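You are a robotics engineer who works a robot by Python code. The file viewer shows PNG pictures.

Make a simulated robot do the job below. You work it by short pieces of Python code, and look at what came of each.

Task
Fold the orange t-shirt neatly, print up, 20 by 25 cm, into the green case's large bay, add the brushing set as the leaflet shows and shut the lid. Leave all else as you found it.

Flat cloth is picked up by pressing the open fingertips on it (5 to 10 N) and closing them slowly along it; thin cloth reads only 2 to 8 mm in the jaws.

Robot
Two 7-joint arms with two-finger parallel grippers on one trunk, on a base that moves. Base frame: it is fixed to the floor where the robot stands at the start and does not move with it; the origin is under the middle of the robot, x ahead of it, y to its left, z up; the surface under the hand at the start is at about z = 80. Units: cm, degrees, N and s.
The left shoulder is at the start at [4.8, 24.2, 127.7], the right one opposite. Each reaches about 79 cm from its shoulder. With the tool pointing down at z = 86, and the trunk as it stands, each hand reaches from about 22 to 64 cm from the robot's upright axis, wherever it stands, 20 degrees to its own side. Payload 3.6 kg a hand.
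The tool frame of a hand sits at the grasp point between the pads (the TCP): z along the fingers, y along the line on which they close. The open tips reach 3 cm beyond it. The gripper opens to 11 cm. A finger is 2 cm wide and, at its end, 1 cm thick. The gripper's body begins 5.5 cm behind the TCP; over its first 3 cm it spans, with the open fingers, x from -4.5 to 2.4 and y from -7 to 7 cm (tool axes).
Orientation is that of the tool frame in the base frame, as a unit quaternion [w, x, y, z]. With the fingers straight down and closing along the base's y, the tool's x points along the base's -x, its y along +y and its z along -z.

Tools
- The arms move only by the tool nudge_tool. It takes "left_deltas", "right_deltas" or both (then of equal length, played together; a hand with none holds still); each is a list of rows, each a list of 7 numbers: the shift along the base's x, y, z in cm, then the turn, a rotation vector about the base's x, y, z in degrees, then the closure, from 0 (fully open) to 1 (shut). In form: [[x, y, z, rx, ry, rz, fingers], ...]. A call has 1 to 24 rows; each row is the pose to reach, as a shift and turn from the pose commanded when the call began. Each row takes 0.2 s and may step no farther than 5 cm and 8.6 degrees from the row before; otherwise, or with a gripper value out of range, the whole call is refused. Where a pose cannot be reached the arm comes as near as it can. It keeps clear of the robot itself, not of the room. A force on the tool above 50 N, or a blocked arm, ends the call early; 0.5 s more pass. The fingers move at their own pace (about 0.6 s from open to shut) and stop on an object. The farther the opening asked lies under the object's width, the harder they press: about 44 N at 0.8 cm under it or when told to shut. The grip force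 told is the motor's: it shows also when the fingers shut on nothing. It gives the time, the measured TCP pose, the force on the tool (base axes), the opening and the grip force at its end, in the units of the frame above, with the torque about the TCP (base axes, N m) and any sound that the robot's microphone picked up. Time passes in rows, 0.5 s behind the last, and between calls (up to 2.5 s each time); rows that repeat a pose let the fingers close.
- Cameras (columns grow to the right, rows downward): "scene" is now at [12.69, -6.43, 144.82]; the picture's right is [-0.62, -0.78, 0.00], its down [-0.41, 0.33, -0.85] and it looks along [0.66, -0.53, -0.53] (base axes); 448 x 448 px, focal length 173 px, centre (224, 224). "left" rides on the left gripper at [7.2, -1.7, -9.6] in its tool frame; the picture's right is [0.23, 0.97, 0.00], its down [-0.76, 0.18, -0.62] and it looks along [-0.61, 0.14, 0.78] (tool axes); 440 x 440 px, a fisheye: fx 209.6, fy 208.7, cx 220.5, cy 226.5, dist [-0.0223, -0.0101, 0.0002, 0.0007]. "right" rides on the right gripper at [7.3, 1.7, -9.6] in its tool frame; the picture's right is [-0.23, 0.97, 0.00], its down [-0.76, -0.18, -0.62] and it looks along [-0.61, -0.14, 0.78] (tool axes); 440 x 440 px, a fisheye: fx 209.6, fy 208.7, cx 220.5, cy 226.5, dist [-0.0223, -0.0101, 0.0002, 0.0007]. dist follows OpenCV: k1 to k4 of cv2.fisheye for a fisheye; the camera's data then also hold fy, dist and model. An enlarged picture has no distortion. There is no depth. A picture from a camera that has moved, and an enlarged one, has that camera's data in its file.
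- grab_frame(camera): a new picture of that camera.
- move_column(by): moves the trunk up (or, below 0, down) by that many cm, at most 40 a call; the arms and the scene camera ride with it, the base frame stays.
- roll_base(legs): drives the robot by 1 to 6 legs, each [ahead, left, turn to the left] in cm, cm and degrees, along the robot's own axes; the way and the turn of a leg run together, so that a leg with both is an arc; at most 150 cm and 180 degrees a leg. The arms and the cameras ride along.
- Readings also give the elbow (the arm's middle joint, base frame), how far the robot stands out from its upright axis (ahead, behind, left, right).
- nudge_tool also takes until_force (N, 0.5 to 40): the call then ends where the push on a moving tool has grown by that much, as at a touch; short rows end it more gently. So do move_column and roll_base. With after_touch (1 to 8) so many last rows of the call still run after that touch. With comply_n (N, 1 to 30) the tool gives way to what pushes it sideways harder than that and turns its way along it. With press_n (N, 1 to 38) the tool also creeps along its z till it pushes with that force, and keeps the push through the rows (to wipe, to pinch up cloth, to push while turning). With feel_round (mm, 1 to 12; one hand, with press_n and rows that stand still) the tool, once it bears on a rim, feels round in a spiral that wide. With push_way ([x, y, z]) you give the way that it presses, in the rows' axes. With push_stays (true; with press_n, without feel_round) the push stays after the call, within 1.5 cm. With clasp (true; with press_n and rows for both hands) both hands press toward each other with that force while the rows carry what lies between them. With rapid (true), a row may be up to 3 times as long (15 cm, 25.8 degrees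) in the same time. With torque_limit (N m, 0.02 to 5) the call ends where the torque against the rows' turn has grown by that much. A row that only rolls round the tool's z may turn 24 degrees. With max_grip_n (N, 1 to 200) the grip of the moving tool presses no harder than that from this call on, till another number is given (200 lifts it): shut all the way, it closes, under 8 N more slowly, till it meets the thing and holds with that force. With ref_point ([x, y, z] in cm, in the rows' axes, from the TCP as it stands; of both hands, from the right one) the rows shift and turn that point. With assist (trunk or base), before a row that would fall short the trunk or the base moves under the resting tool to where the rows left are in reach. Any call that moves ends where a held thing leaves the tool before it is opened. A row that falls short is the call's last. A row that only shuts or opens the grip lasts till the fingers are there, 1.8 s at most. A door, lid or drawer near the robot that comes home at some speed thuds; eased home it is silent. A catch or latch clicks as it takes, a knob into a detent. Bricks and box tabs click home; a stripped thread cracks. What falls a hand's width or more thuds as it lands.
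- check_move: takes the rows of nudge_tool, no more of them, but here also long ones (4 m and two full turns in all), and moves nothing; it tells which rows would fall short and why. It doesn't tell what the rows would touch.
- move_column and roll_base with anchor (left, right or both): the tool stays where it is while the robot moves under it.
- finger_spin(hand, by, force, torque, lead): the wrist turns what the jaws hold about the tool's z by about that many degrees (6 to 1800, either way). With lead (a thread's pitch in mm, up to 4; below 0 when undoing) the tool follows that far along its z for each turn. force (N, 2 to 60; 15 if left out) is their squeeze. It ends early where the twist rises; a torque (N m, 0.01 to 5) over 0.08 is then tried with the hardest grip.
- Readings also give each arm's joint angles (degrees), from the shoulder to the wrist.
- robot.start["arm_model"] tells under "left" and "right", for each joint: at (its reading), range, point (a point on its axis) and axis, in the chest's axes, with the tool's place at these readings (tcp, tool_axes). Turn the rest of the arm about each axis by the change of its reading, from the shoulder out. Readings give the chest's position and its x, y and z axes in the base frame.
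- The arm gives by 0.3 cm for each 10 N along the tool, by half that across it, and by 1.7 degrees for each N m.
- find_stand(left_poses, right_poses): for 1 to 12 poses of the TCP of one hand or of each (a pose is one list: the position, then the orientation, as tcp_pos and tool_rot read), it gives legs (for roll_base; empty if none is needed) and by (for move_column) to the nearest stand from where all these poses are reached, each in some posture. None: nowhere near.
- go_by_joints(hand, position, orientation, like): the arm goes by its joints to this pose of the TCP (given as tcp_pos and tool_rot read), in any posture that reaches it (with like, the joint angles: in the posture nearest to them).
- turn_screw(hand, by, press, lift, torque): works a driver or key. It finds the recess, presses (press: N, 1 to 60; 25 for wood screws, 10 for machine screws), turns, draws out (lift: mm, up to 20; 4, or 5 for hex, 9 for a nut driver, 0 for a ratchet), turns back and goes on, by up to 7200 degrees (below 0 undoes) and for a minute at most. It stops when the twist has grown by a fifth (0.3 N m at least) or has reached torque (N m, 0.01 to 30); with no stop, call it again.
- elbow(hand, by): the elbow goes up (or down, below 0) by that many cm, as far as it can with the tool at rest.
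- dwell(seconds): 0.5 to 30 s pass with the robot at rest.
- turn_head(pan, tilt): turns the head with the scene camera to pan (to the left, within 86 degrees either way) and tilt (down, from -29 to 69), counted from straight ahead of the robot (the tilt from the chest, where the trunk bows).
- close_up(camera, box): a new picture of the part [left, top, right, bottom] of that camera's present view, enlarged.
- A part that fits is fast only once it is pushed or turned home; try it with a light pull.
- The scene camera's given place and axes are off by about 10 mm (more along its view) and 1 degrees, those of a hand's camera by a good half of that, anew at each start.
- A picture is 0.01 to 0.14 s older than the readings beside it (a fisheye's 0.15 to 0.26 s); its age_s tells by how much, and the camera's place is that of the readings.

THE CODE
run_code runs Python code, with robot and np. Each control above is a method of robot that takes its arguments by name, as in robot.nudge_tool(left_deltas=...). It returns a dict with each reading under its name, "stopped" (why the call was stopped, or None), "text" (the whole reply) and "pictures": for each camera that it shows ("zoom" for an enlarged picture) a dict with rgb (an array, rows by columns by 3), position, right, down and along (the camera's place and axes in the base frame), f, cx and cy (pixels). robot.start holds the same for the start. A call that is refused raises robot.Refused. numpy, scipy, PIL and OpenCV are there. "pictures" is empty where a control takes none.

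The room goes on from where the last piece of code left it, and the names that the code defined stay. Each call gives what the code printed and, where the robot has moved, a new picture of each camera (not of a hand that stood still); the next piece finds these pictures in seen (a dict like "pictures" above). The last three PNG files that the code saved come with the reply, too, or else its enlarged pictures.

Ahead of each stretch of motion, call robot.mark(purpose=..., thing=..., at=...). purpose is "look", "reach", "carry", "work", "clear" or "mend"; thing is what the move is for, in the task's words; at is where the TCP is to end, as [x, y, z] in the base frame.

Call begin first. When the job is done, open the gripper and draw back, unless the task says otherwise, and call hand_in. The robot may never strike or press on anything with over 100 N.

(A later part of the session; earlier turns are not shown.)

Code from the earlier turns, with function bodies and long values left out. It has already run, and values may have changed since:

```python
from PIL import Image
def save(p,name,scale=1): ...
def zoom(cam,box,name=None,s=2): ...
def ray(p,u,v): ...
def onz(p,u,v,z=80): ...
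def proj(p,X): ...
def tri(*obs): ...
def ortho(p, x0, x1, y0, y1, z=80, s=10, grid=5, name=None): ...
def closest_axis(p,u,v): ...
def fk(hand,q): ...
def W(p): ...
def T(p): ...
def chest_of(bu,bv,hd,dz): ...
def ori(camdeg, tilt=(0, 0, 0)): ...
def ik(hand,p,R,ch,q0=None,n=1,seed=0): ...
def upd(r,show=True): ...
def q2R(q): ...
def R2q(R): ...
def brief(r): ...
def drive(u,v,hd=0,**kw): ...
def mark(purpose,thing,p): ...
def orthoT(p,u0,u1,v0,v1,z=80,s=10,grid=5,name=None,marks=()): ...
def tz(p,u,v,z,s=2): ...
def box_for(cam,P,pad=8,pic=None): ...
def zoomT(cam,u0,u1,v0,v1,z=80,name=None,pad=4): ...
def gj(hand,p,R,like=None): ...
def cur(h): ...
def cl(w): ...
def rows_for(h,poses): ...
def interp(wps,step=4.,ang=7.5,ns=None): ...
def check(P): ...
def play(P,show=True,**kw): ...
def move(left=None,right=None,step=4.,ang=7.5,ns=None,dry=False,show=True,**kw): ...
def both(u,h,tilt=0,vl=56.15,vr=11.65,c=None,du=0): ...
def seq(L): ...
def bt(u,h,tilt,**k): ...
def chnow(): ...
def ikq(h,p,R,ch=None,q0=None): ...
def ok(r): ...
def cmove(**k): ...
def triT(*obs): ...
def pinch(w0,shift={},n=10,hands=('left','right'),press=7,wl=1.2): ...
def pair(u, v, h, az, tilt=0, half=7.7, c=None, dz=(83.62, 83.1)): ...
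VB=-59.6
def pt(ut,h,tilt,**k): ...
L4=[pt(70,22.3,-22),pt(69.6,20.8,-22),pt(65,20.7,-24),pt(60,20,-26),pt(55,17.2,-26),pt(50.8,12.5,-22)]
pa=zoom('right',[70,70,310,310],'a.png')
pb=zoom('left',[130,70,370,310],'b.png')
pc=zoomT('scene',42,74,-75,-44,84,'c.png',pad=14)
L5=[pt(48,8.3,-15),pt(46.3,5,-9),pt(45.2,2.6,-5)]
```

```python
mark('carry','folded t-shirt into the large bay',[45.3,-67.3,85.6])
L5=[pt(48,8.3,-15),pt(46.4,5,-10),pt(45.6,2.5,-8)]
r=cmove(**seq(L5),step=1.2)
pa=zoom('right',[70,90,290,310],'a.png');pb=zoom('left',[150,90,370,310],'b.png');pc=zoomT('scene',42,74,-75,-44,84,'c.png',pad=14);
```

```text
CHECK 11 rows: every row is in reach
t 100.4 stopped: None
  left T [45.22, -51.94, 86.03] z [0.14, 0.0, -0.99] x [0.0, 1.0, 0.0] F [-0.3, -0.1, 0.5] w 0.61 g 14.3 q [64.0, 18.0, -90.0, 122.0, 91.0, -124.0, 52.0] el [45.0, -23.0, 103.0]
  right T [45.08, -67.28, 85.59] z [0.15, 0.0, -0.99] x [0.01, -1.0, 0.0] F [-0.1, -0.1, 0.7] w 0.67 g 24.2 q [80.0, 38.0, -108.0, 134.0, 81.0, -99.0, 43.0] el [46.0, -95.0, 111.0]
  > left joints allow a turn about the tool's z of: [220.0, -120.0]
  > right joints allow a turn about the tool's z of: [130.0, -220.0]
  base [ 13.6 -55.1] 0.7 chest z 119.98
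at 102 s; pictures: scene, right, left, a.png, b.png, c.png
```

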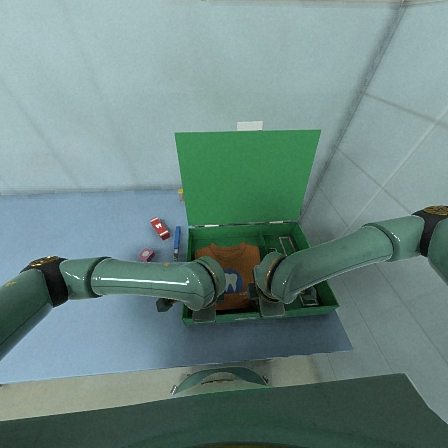

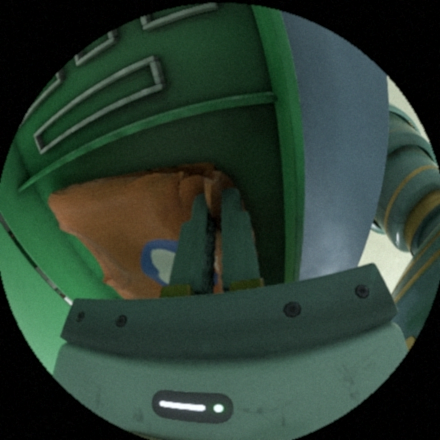

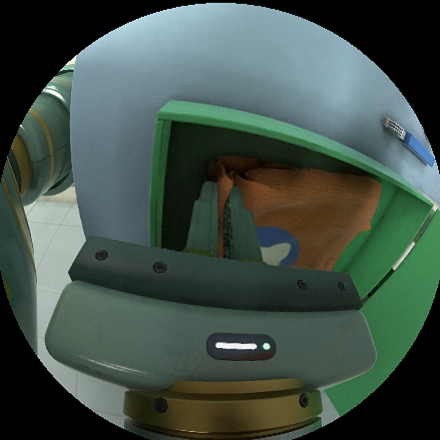

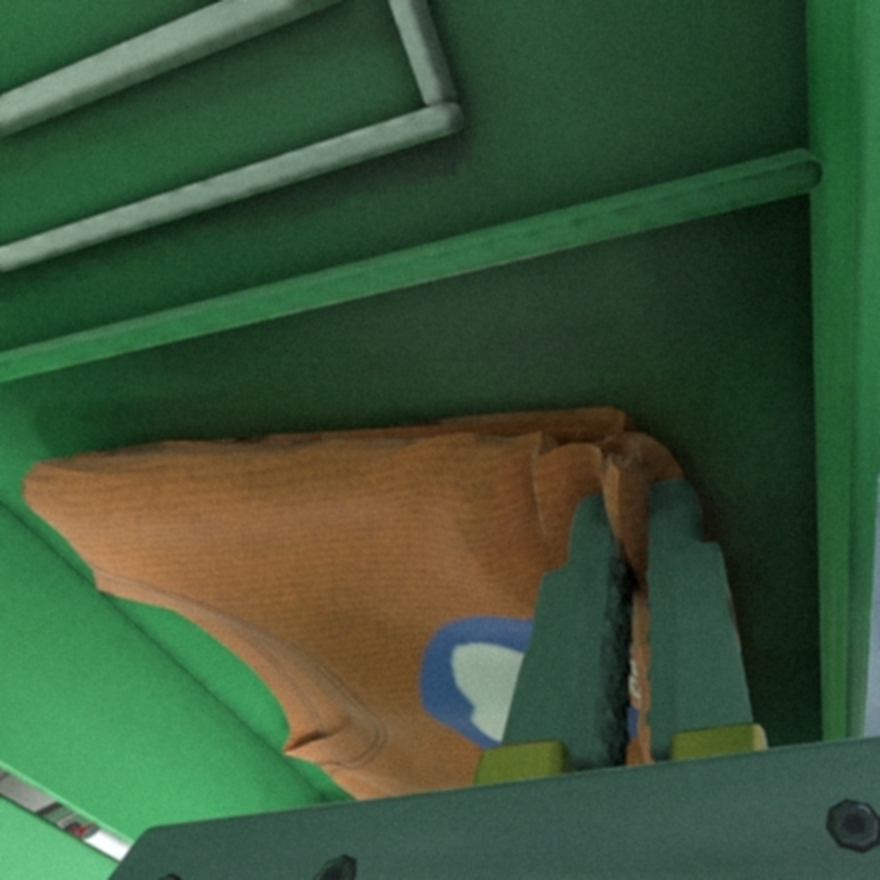

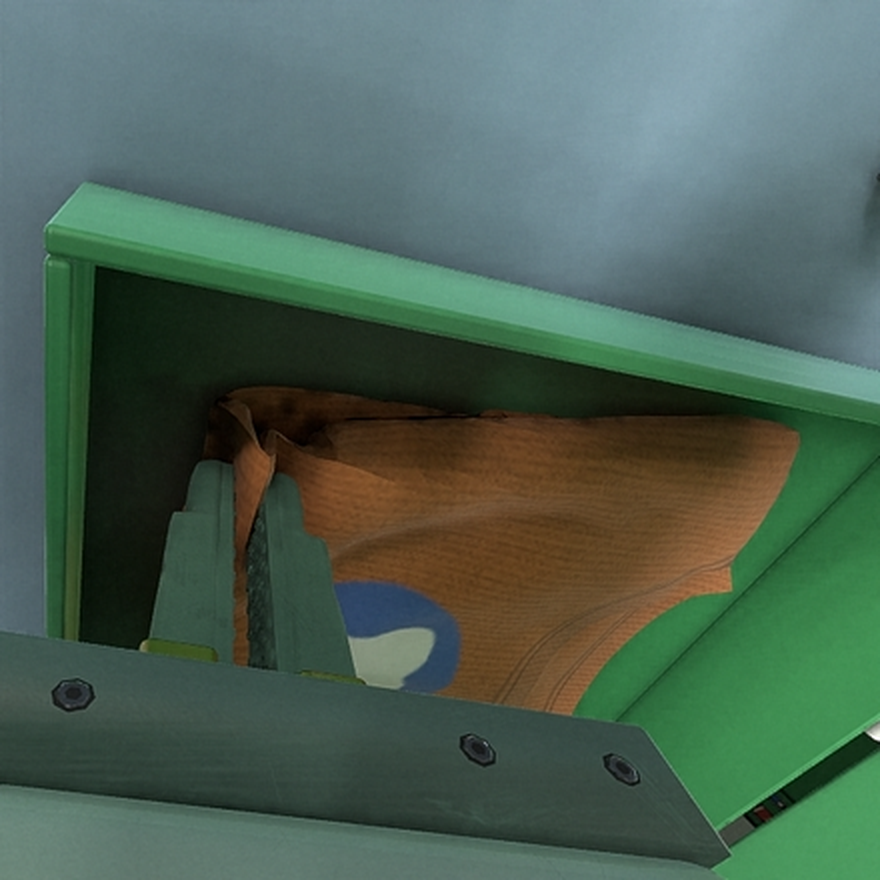

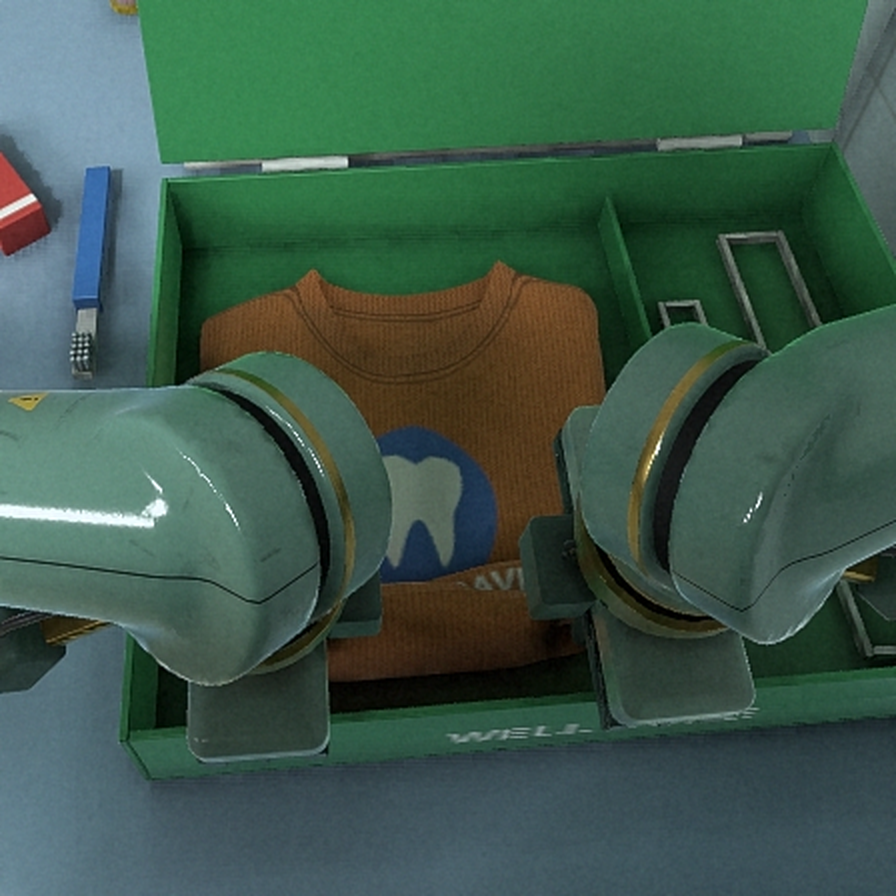

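```python
mark('clear','folded t-shirt',[50,-70,98])
L6=[pt(45.6,2.5,-7,c=cl(2.2)),pt(45.2,4.5,-4),pt(45.2,8.5,-2),pt(48,14,0,half=11,c=cl(3))]
r=cmove(**seq(L6),ns=[3,3,3,3])
pa=zoom('right',[70,70,310,310],'a.png');pb=zoom('left',[130,70,370,310],'b.png');pc=zoomT('scene',42,74,-75,-44,84,'c.png',pad=14);
```

```text
CHECK 12 rows: every row is in reach
t 104.7 stopped: None
  left T [48.03, -48.59, 97.64] z [0.0, 0.0, -1.0] x [-0.0, 1.0, 0.0] F [-0.3, 0.1, -0.1] w 3.0 g 0.1 q [81.0, 24.0, -80.0, 124.0, 123.0, -126.0, 52.0] el [49.0, -20.0, 112.0]
  right T [48.1, -70.66, 97.12] z [-0.0, -0.0, -1.0] x [-0.0, -1.0, 0.0] F [0.1, 0.0, 0.1] w 2.96 g 0.0 q [98.0, 46.0, -99.0, 134.0, 116.0, -101.0, 30.0] el [44.0, -99.0, 120.0]
  > left joints allow a turn about the tool's z of: [240.0, -190.0]
  > right joints allow a turn about the tool's z of: [150.0, -230.0]
  base [ 13.6 -55.1] 0.7 chest z 120.09
at 105 s; pictures: scene, right, left, a.png, b.png, c.png
```

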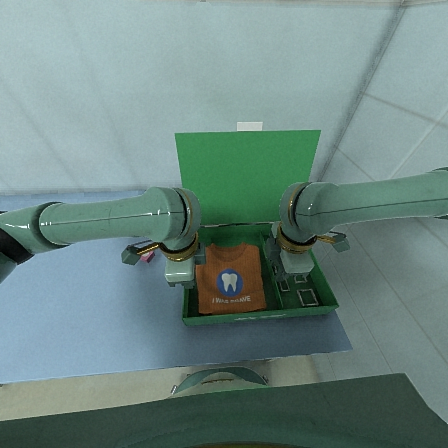

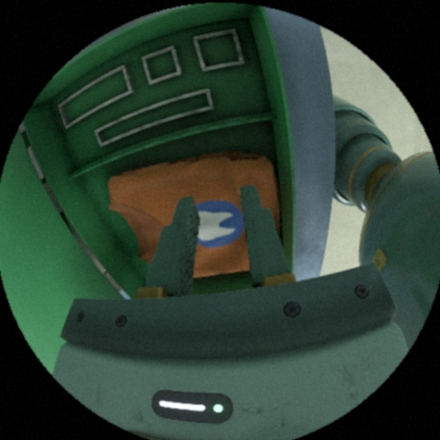

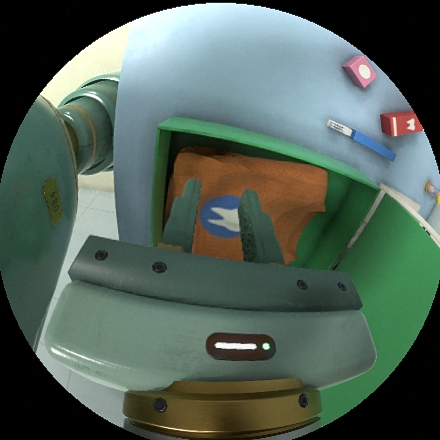

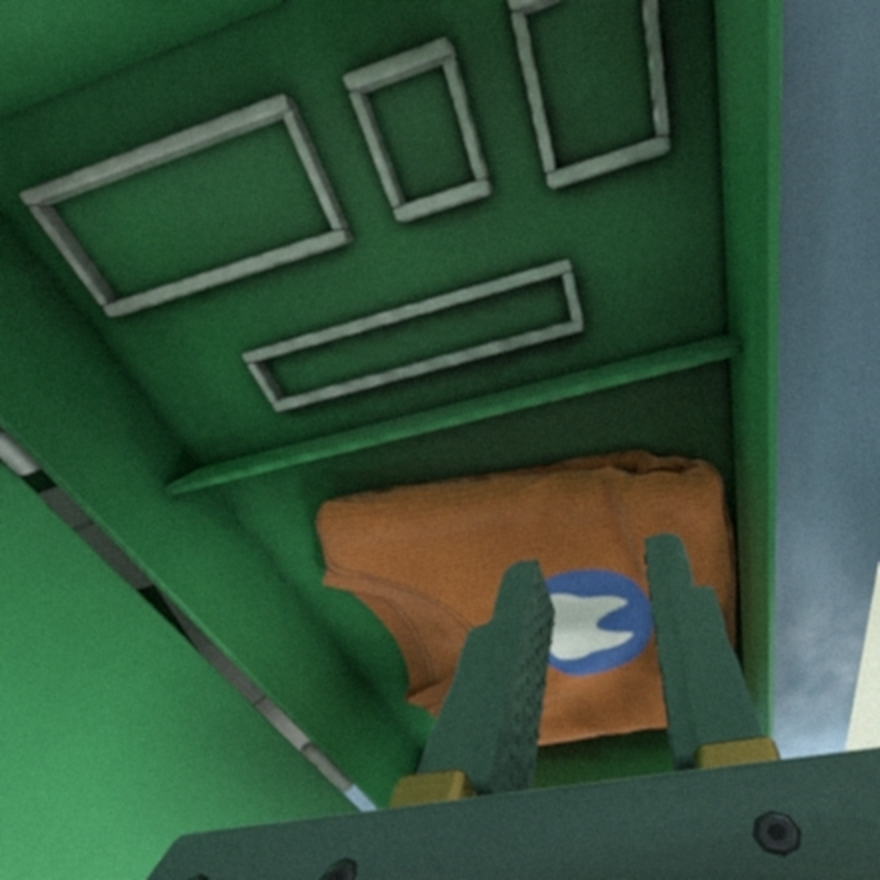

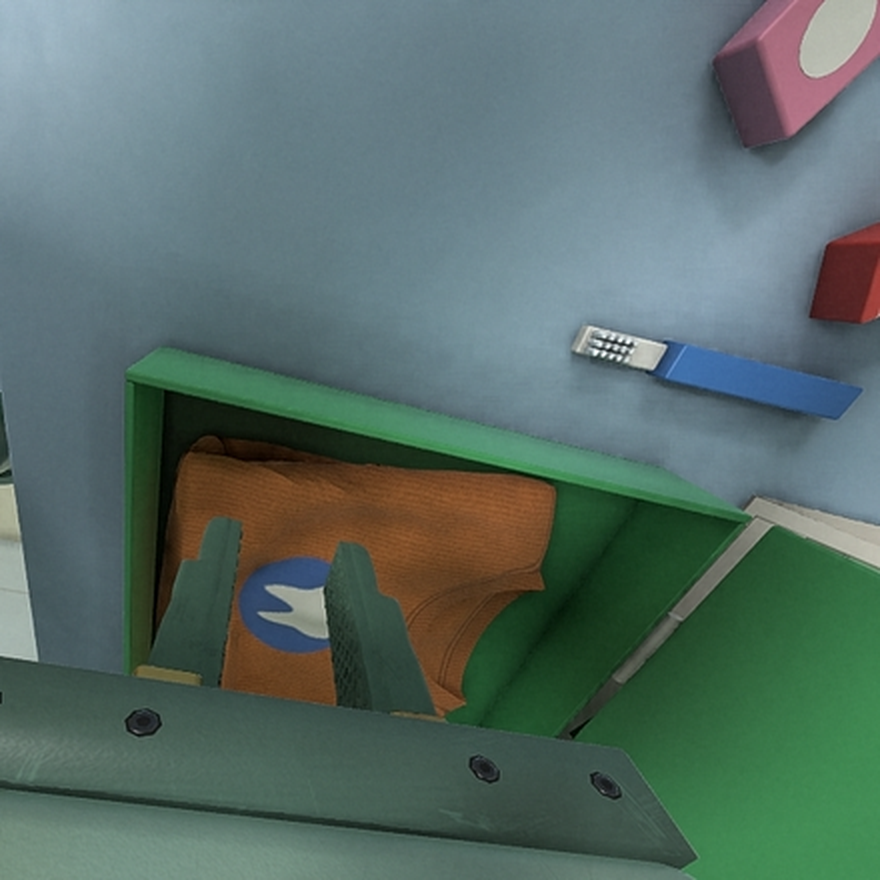

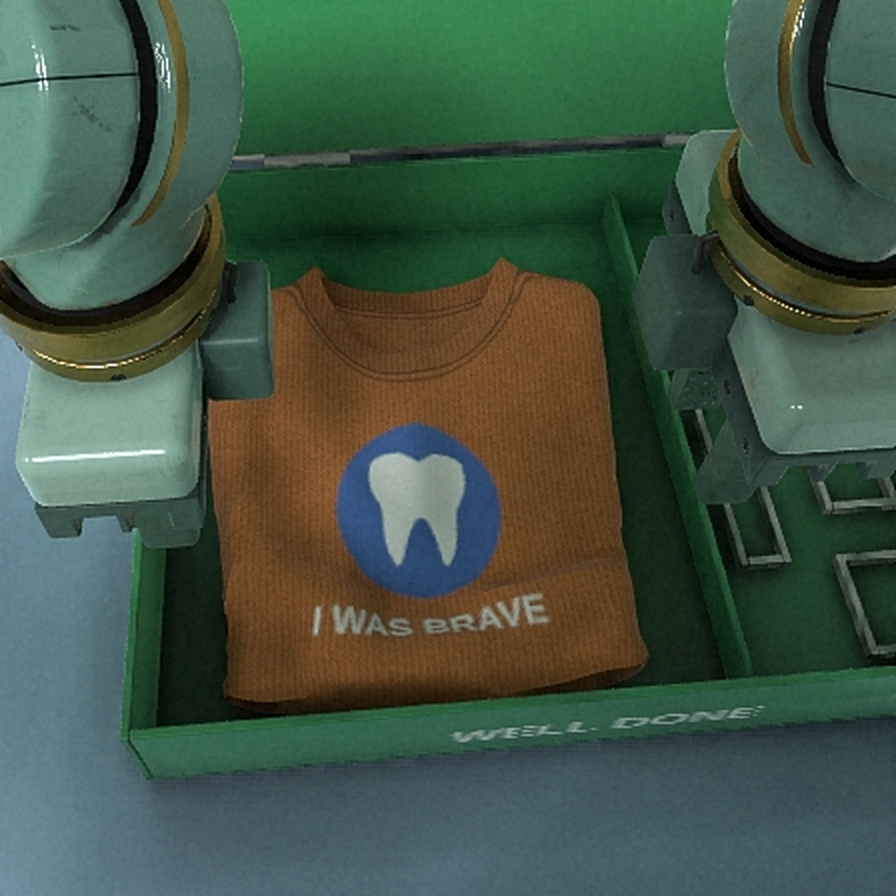

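```python
print('collar R',triT((pa,324,582),(pb,465,704),(pc,502,258)))
print('collar L',triT((pa,409,697),(pb,543,588),(pc,317,267)))
print('front R corner',triT((pa,712,468),(pc,646,662)))
print('front L corner',triT((pb,186,455),(pc,226,690)))
print('tooth notch',triT((pa,598,618),(pb,291,605),(pc,420,517)))
ims=[orthoT(p,38,74,-76,-43,z,14) for z in(81,83.5) for p in(pc,pa,pb)]
Image.fromarray(np.vstack([np.hstack(ims[:3]),np.hstack(ims[3:])])).save('b.png')
```

```text
collar R (array([ 67.66, -65.78,  81.14]), [0.19, 0.24, 0.4])
collar L (array([ 67.84, -54.36,  80.85]), [0.21, 0.29, 0.5])
front R corner (array([ 43.24, -68.34,  83.81]), [0.6, 0.6])
front L corner (array([ 43.66, -49.58,  84.87]), [0.11, 0.11])
tooth notch (array([ 51.24, -59.05,  81.74]), [0.53, 0.18, 0.7])
at 105 s; pictures: b.png
```

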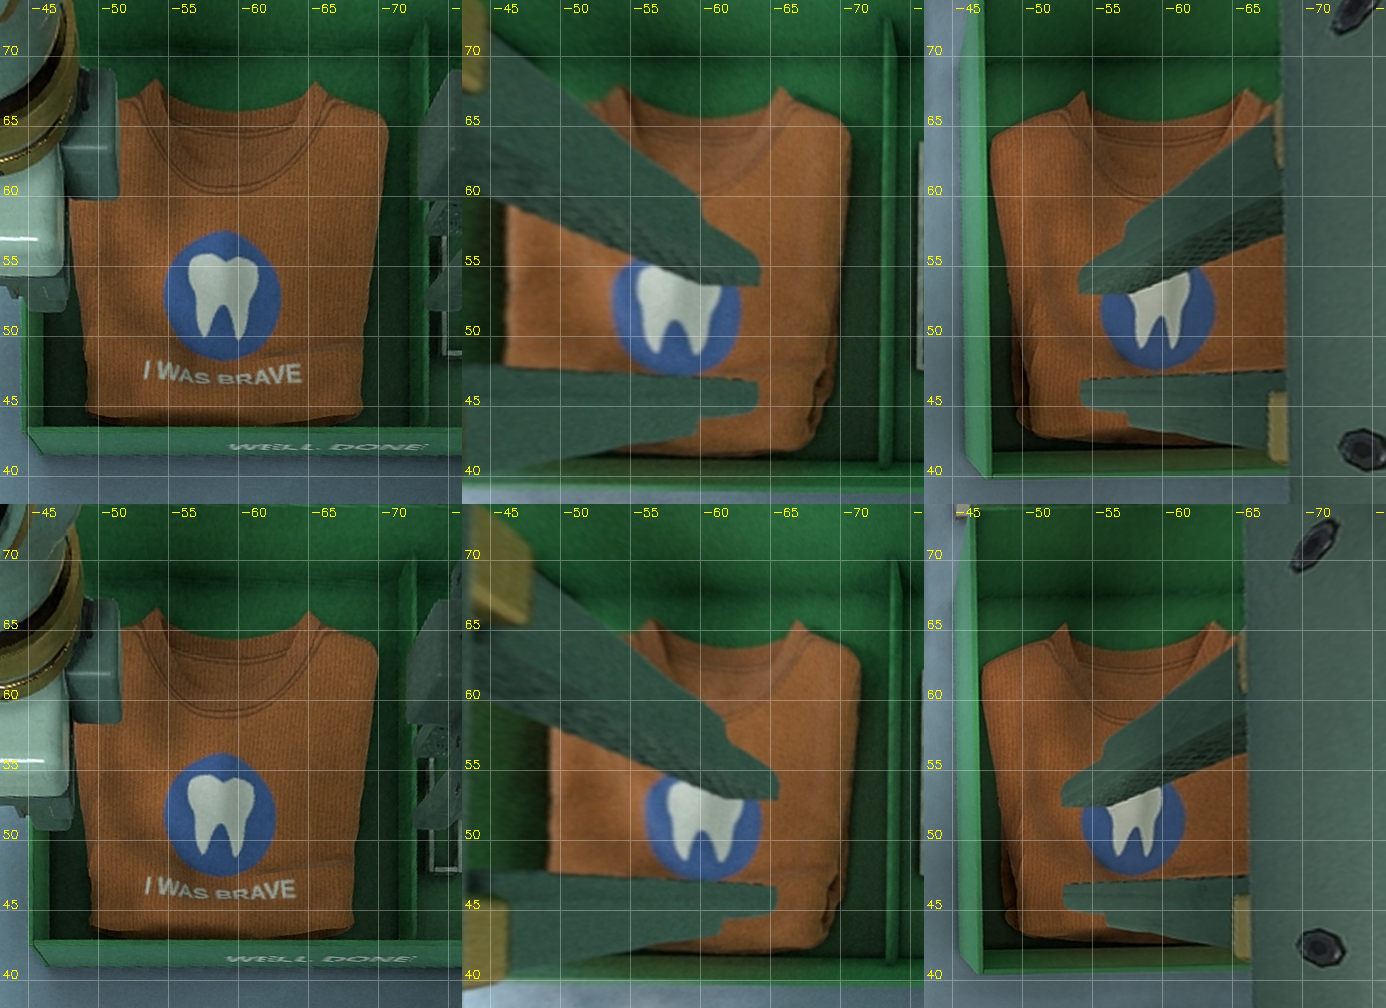

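```python
for z in(81,81.7,82.5):
    a=tz(pc,202,335,z);b=tz(pc,599,315,z);print(z,a,b,np.linalg.norm(a-b))
print('L corner',triT((pb,555,488),(pc,203,322)),'R corner',triT((pa,319,510),(pc,594,292)))
zoom('left',[230,140,350,260],'a.png');zoom('right',[90,140,210,260],'b.png');zoom('left',[160,130,300,270],'c.png');
```

```text
81 [ 64.03 -47.44  81.  ] [ 63.59 -70.61  81.  ] 23.180555142742016
81.7 [ 63.58 -47.54  81.7 ] [ 63.15 -70.41  81.7 ] 22.875662459541722
82.5 [ 63.06 -47.66  82.5 ] [ 62.64 -70.18  82.5 ] 22.527213678741393
L corner (array([ 63.75, -47.67,  82.14]), [0.34, 0.34]) R corner (array([ 64.8 , -70.51,  81.41]), [0.12, 0.12])
at 105 s; pictures: a.png, b.png, c.png
```

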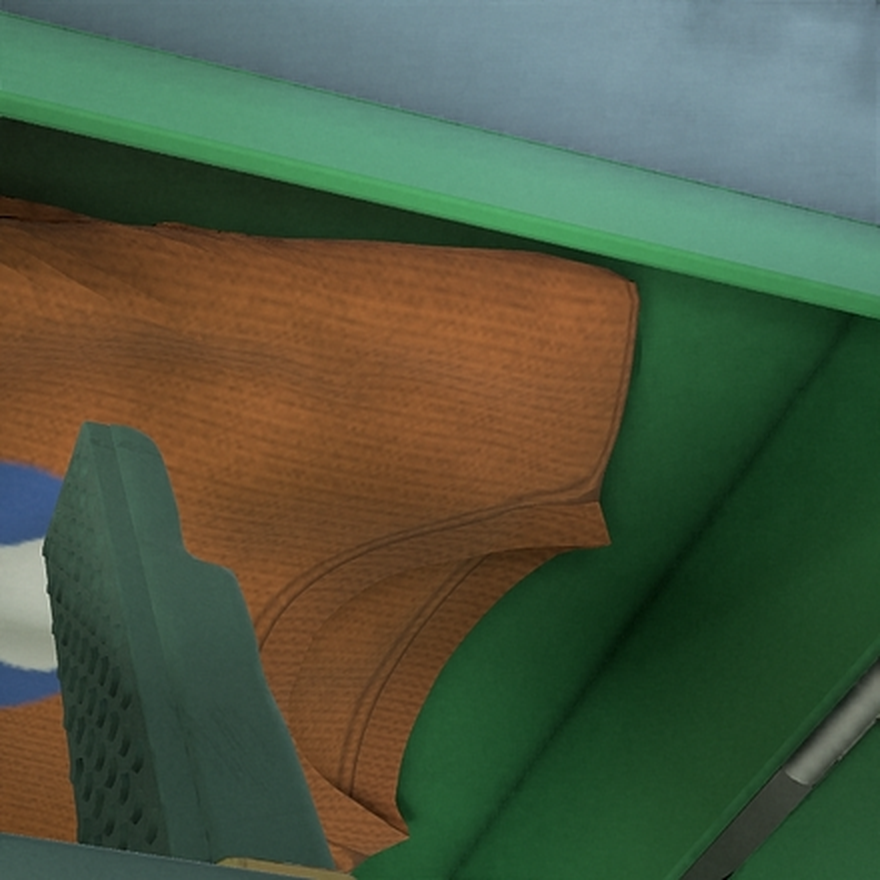

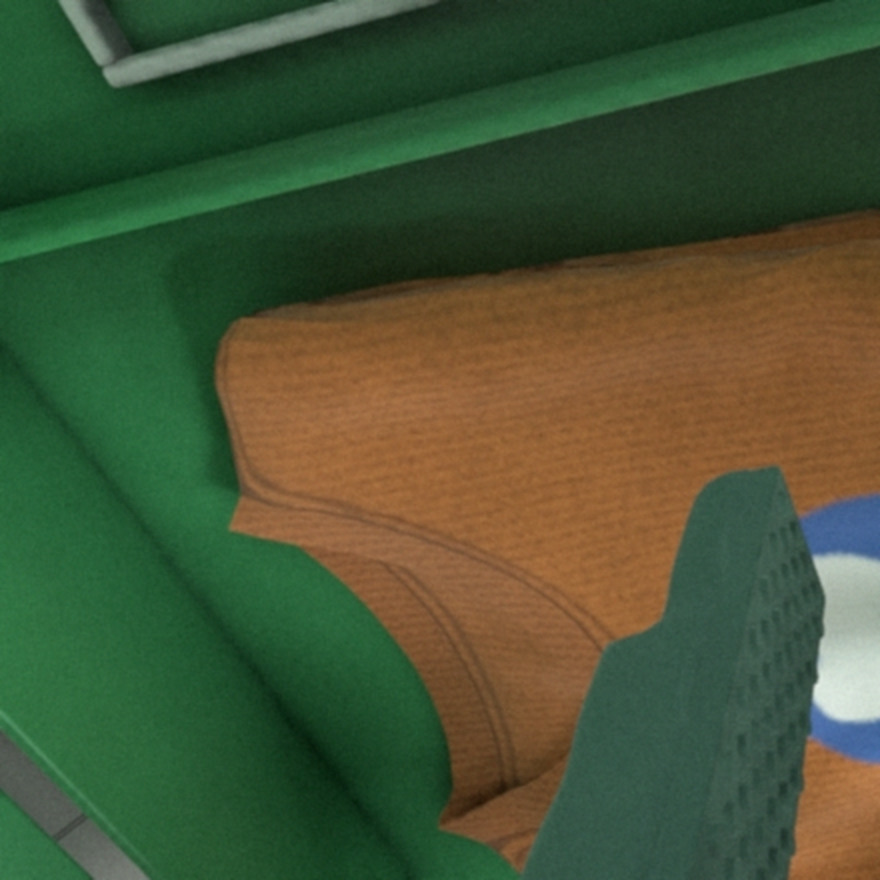

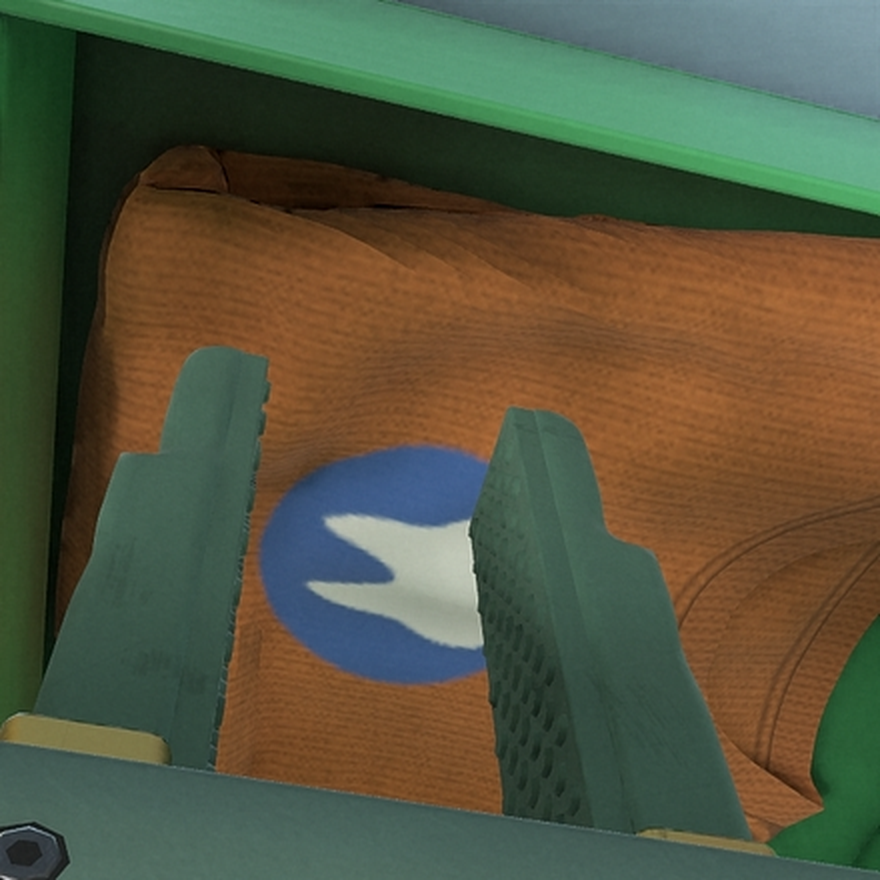

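```python
mark('mend','tuck in the left shoulder of the folded t-shirt',[61.5,-45.4,84.2])
r=cmove(left=[([56,-46.5,96.5],ori(140),cl(2.3)),([61.5,-45.4,92.3],ori(180),None)],ang=8)
p=zoom('left',[130,110,310,290],'a.png')
orthoT(p,52,74,-56,-36,87,25,grid=2,name='b.png');orthoT(p,52,74,-56,-36,81.3,25,grid=2,name='c.png');
```

```text
CHECK 12 rows: every row is in reach
t 107.4 stopped: None
  left T [61.51, -45.45, 92.25] z [0.0, -0.0, -1.0] x [-1.0, -0.0, -0.0] F [-0.3, 0.1, 0.1] w 2.41 g 0.2 q [83.0, 25.0, -85.0, 96.0, 111.0, -109.0, 104.0] el [49.0, -19.0, 112.0]
  right T [48.1, -70.64, 97.11] z [-0.0, -0.0, -1.0] x [-0.0, -1.0, 0.0] F [0.4, -0.1, 0.2] w 2.96 g 0.0 q [99.0, 46.0, -99.0, 134.0, 116.0, -101.0, 30.0] el [45.0, -99.0, 120.0]
  > left joints allow a turn about the tool's z of: [290.0, -70.0]
  base [ 13.6 -55.1] 0.7 chest z 119.95
at 107 s; pictures: scene, left, a.png, b.png, c.png
```

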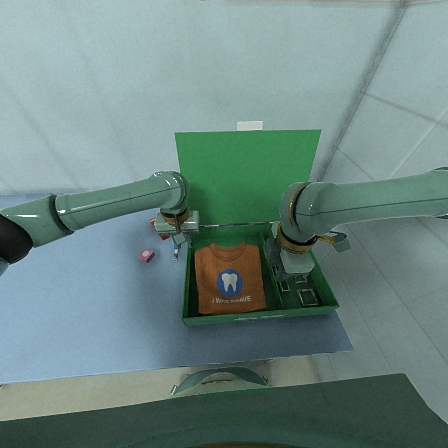

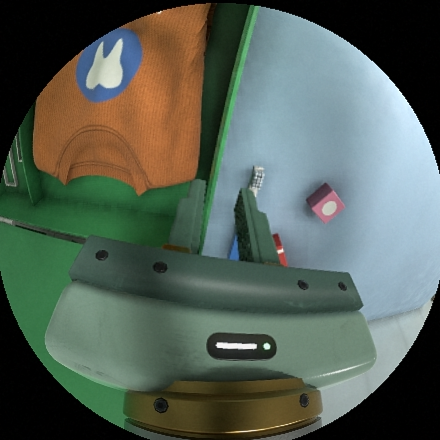

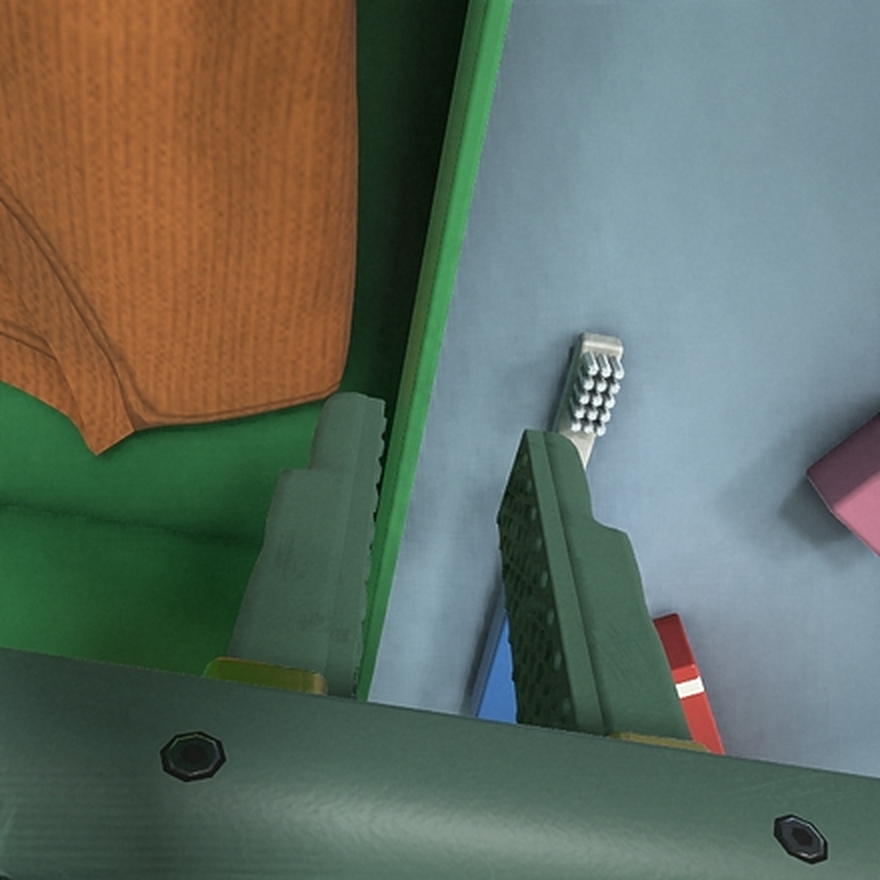

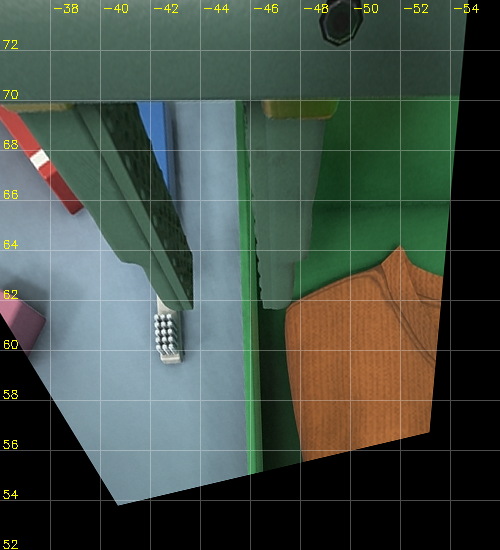

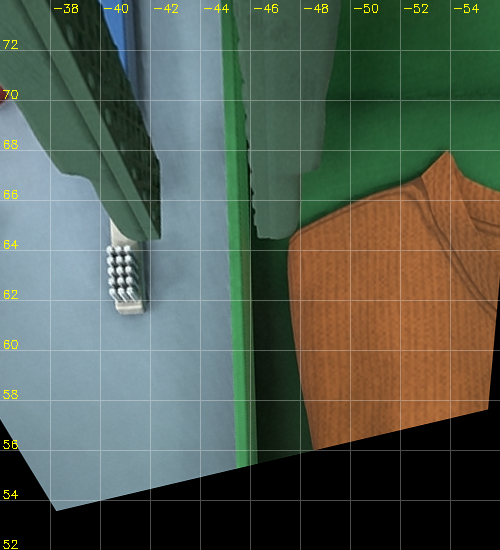

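```python
r=move(left=[([62,-45.2,88],ori(180),cl(2.3)),([62,-45.2,84.2],None,None)],ns=[2,3],until_force=4)
if not r['stopped']:
    r=move(left=[([62,-47.2,84.2],ori(180),cl(6.3))],ns=[10])
p=zoom('left',[100,90,300,290],'a.png');pc=zoomT('scene',42,74,-75,-44,84,'c.png',pad=10);
```

```text
t 111.0 stopped: None
  left T [61.92, -45.16, 84.25] z [0.0, -0.0, -1.0] x [-1.0, 0.0, -0.0] F [0.0, 0.3, 0.2] w 2.41 g 0.0 q [73.0, 23.0, -86.0, 89.0, 99.0, -100.0, 96.0] el [47.0, -20.0, 107.0]
  right T [48.08, -70.64, 97.11] z [-0.0, -0.0, -1.0] x [-0.0, -1.0, 0.0] F [0.3, 0.0, 0.1] w 2.96 g 0.1 q [99.0, 46.0, -99.0, 134.0, 116.0, -101.0, 30.0] el [45.0, -99.0, 120.0]
  > left joints allow a turn about the tool's z of: [270.0, -80.0]
  base [ 13.6 -55.1] 0.7 chest z 119.95
t 113.3 stopped: None
  left T [62.02, -47.2, 84.19] z [-0.0, 0.0, -1.0] x [-1.0, 0.0, 0.0] F [-0.3, 0.3, 0.5] w 6.31 g 0.1 q [74.0, 20.0, -86.0, 86.0, 99.0, -101.0, 97.0] el [48.0, -22.0, 107.0]
  right T [48.08, -70.64, 97.11] z [-0.0, -0.0, -1.0] x [-0.0, -1.0, 0.0] F [0.4, -0.1, 0.1] w 2.96 g 0.0 q [99.0, 46.0, -99.0, 134.0, 116.0, -101.0, 30.0] el [45.0, -99.0, 120.0]
  > left joints allow a turn about the tool's z of: [270.0, -80.0]
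  base [ 13.6 -55.1] 0.7 chest z 119.95
at 114 s; pictures: scene, left, a.png, c.png
```

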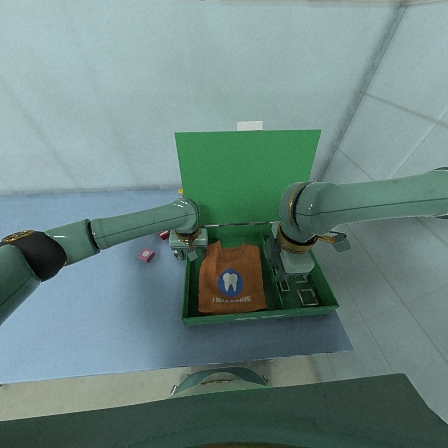

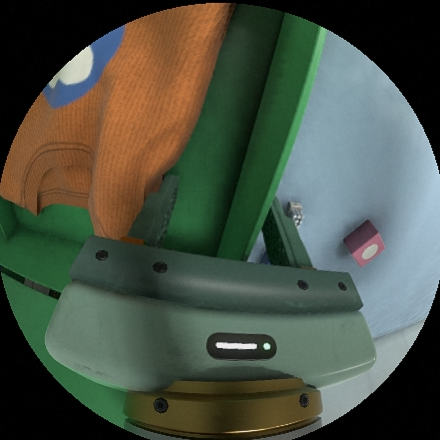

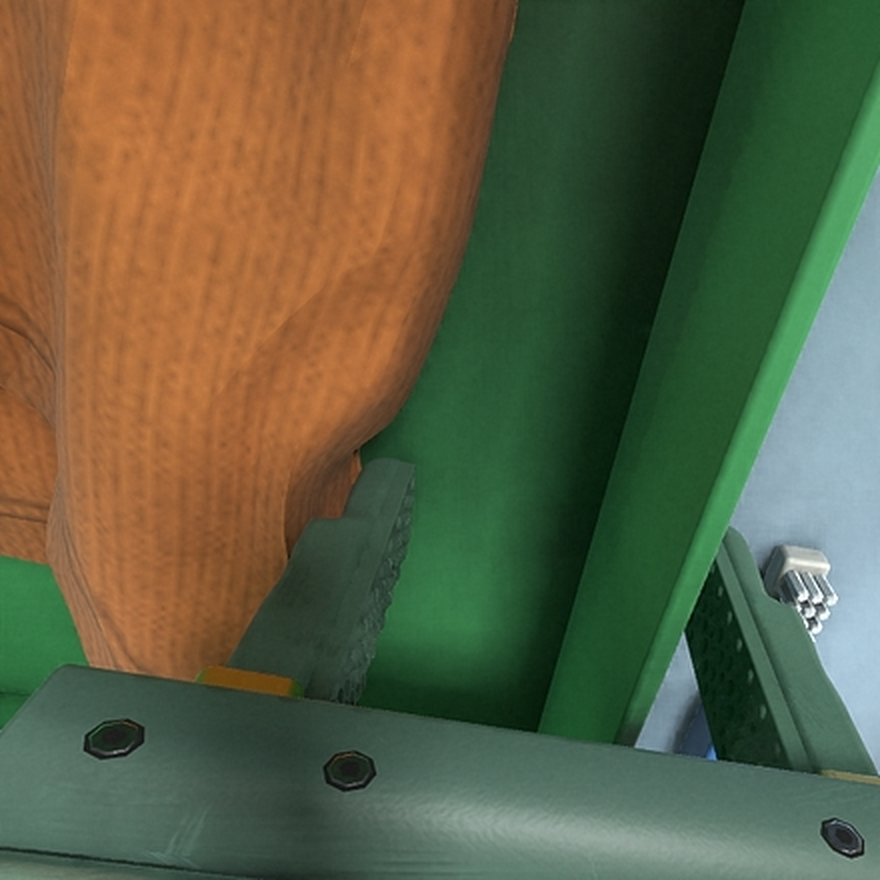

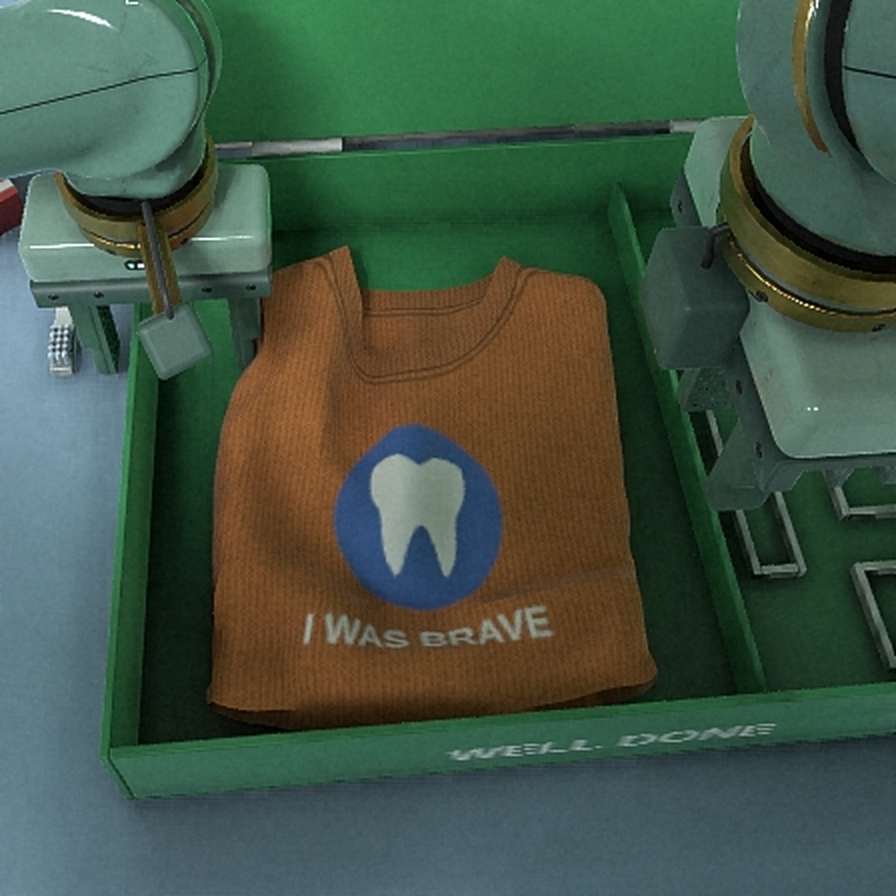

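```python
r=move(left=[([62,-45.5,84.3],ori(180),cl(2.9)),([61,-45.4,92],None,None)],ns=[5,3])
p=zoom('left',[20,20,260,260],'a.png');pc=zoomT('scene',42,74,-75,-44,84,'b.png',pad=10)
pl=robot.grab_frame(camera='left')['pictures']['left']
Image.fromarray(np.hstack([orthoT(pc,38,74,-76,-43,81.7,20,grid=2),orthoT(pl,38,74,-76,-43,81.7,20,grid=2)])).save('c.png')
```

```text
t 115.8 stopped: None
  left T [61.02, -45.39, 92.0] z [-0.0, 0.0, -1.0] x [-1.0, 0.0, 0.0] F [-0.3, 0.0, 0.2] w 2.91 g 0.1 q [83.0, 26.0, -86.0, 97.0, 111.0, -108.0, 105.0] el [49.0, -19.0, 112.0]
  right T [48.09, -70.64, 97.09] z [-0.0, -0.0, -1.0] x [-0.0, -1.0, 0.0] F [0.3, -0.1, 0.2] w 2.96 g 0.1 q [99.0, 46.0, -99.0, 134.0, 116.0, -101.0, 30.0] el [45.0, -99.0, 120.0]
  > left joints allow a turn about the tool's z of: [300.0, -70.0]
  base [ 13.6 -55.1] 0.7 chest z 119.95
at 116 s; pictures: scene, left, a.png, b.png, c.png
```

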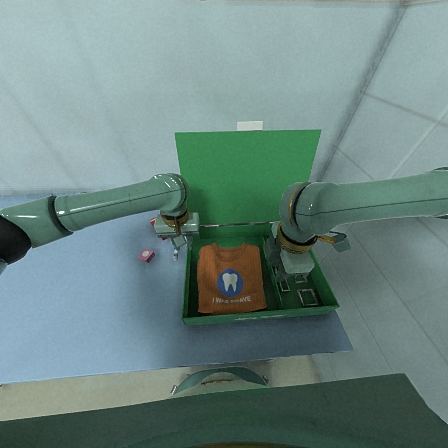

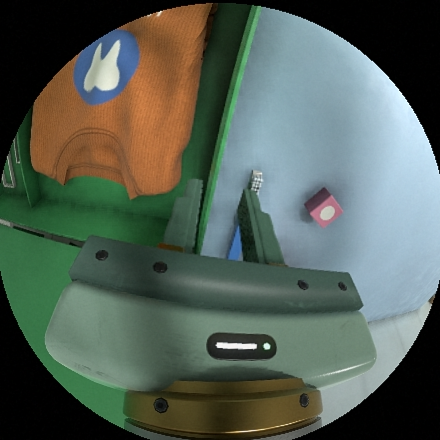

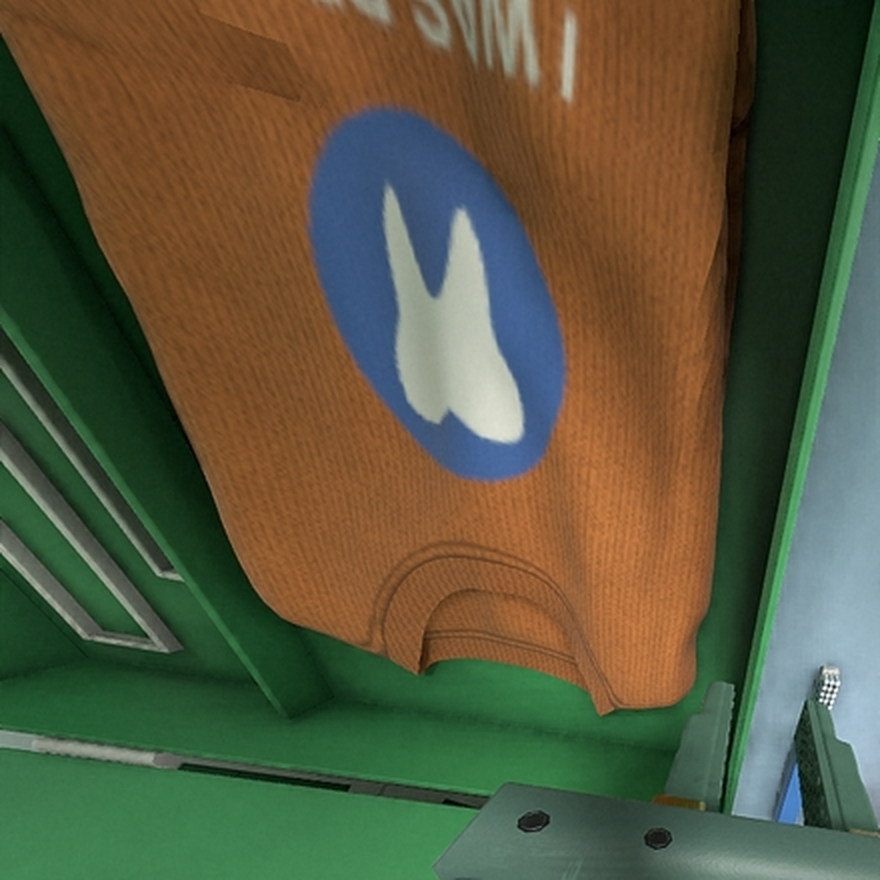

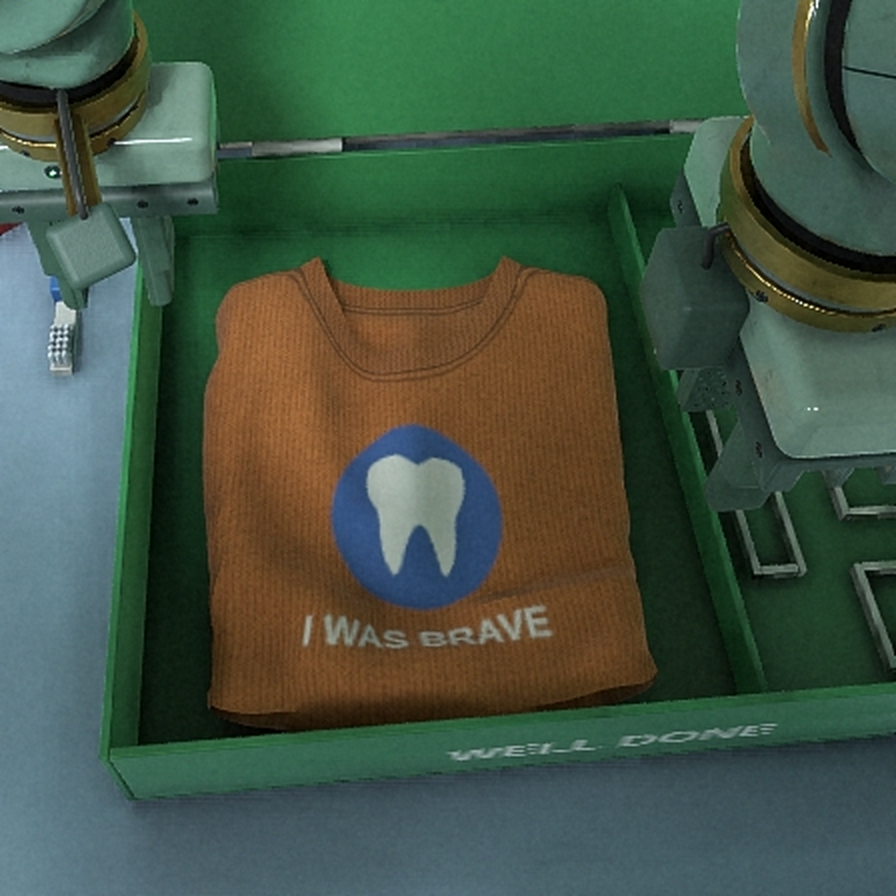

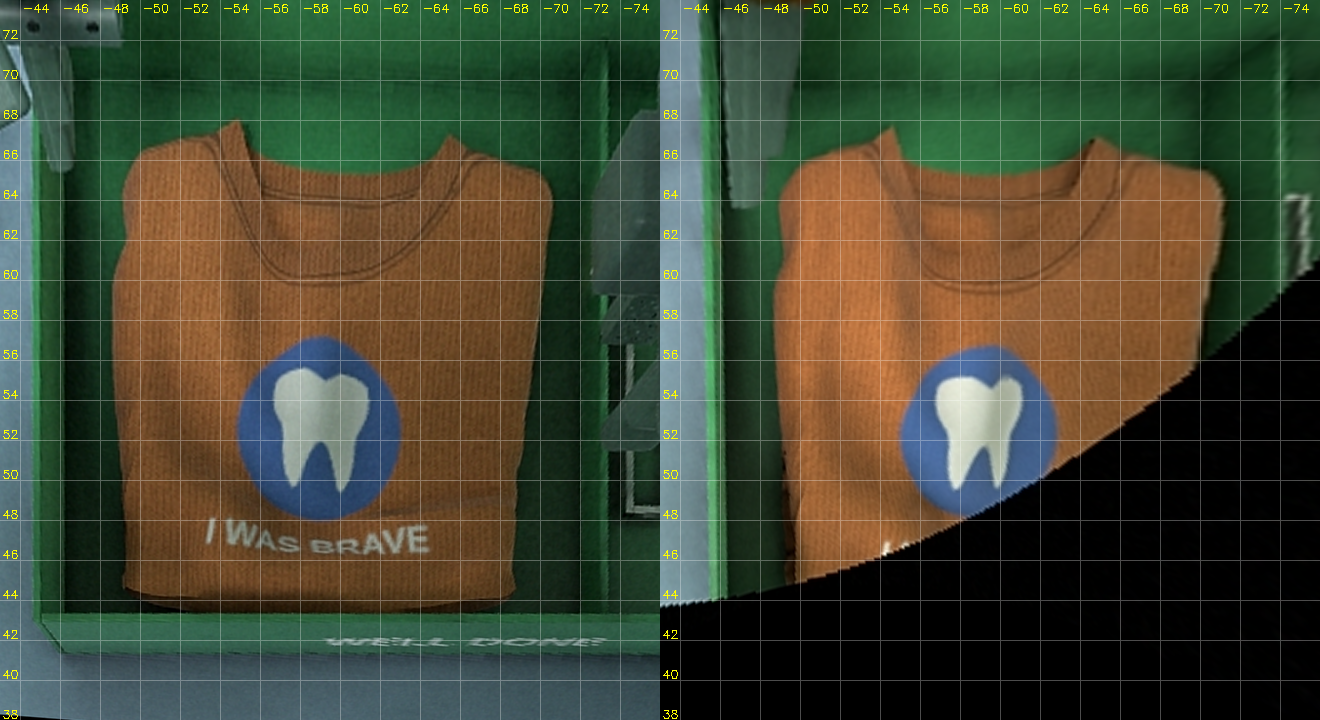

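```python
print(ikq('right',[62.5,-75,91],ori(180)),ikq('right',[62.5,-75,84],ori(180)))
mark('mend','tuck in the right shoulder of the folded t-shirt',[62.5,-75,83.8])
r=cmove(right=[([56,-73,96],ori(-135),cl(5.5)),([62.5,-75,90.5],ori(180),None)],ang=8)
p=robot.grab_frame(camera='right')['pictures']['right'];PR1=p
zoom('right',[100,40,340,280],'a.png')
orthoT(p,40,74,-90,-62,83.4,25,grid=2,name='b.png');orthoT(p,40,74,-90,-62,81.2,25,grid=2,name='c.png');
```

```text
(0.0, [99.0, 41.0, -109.0, 100.0, 112.0, -85.0, 84.0], [46.0, -97.0, 119.0]) (0.0, [86.0, 40.0, -104.0, 94.0, 102.0, -82.0, 82.0], [46.0, -96.0, 114.0])
CHECK 12 rows: every row is in reach
t 118.6 stopped: None
  left T [61.01, -45.42, 91.99] z [-0.0, 0.0, -1.0] x [-1.0, 0.0, 0.0] F [-0.2, 0.1, 0.2] w 2.91 g 0.0 q [83.0, 26.0, -86.0, 97.0, 111.0, -108.0, 105.0] el [49.0, -19.0, 112.0]
  right T [62.41, -75.0, 90.47] z [-0.0, 0.0, -1.0] x [-1.0, 0.0, 0.0] F [0.3, 0.0, 0.5] w 5.47 g 0.1 q [96.0, 42.0, -106.0, 100.0, 111.0, -87.0, 85.0] el [46.0, -97.0, 118.0]
  > right joints allow a turn about the tool's z of: [90.0, -260.0]
  base [ 13.6 -55.1] 0.7 chest z 119.95
at 119 s; pictures: scene, right, a.png, b.png, c.png
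```

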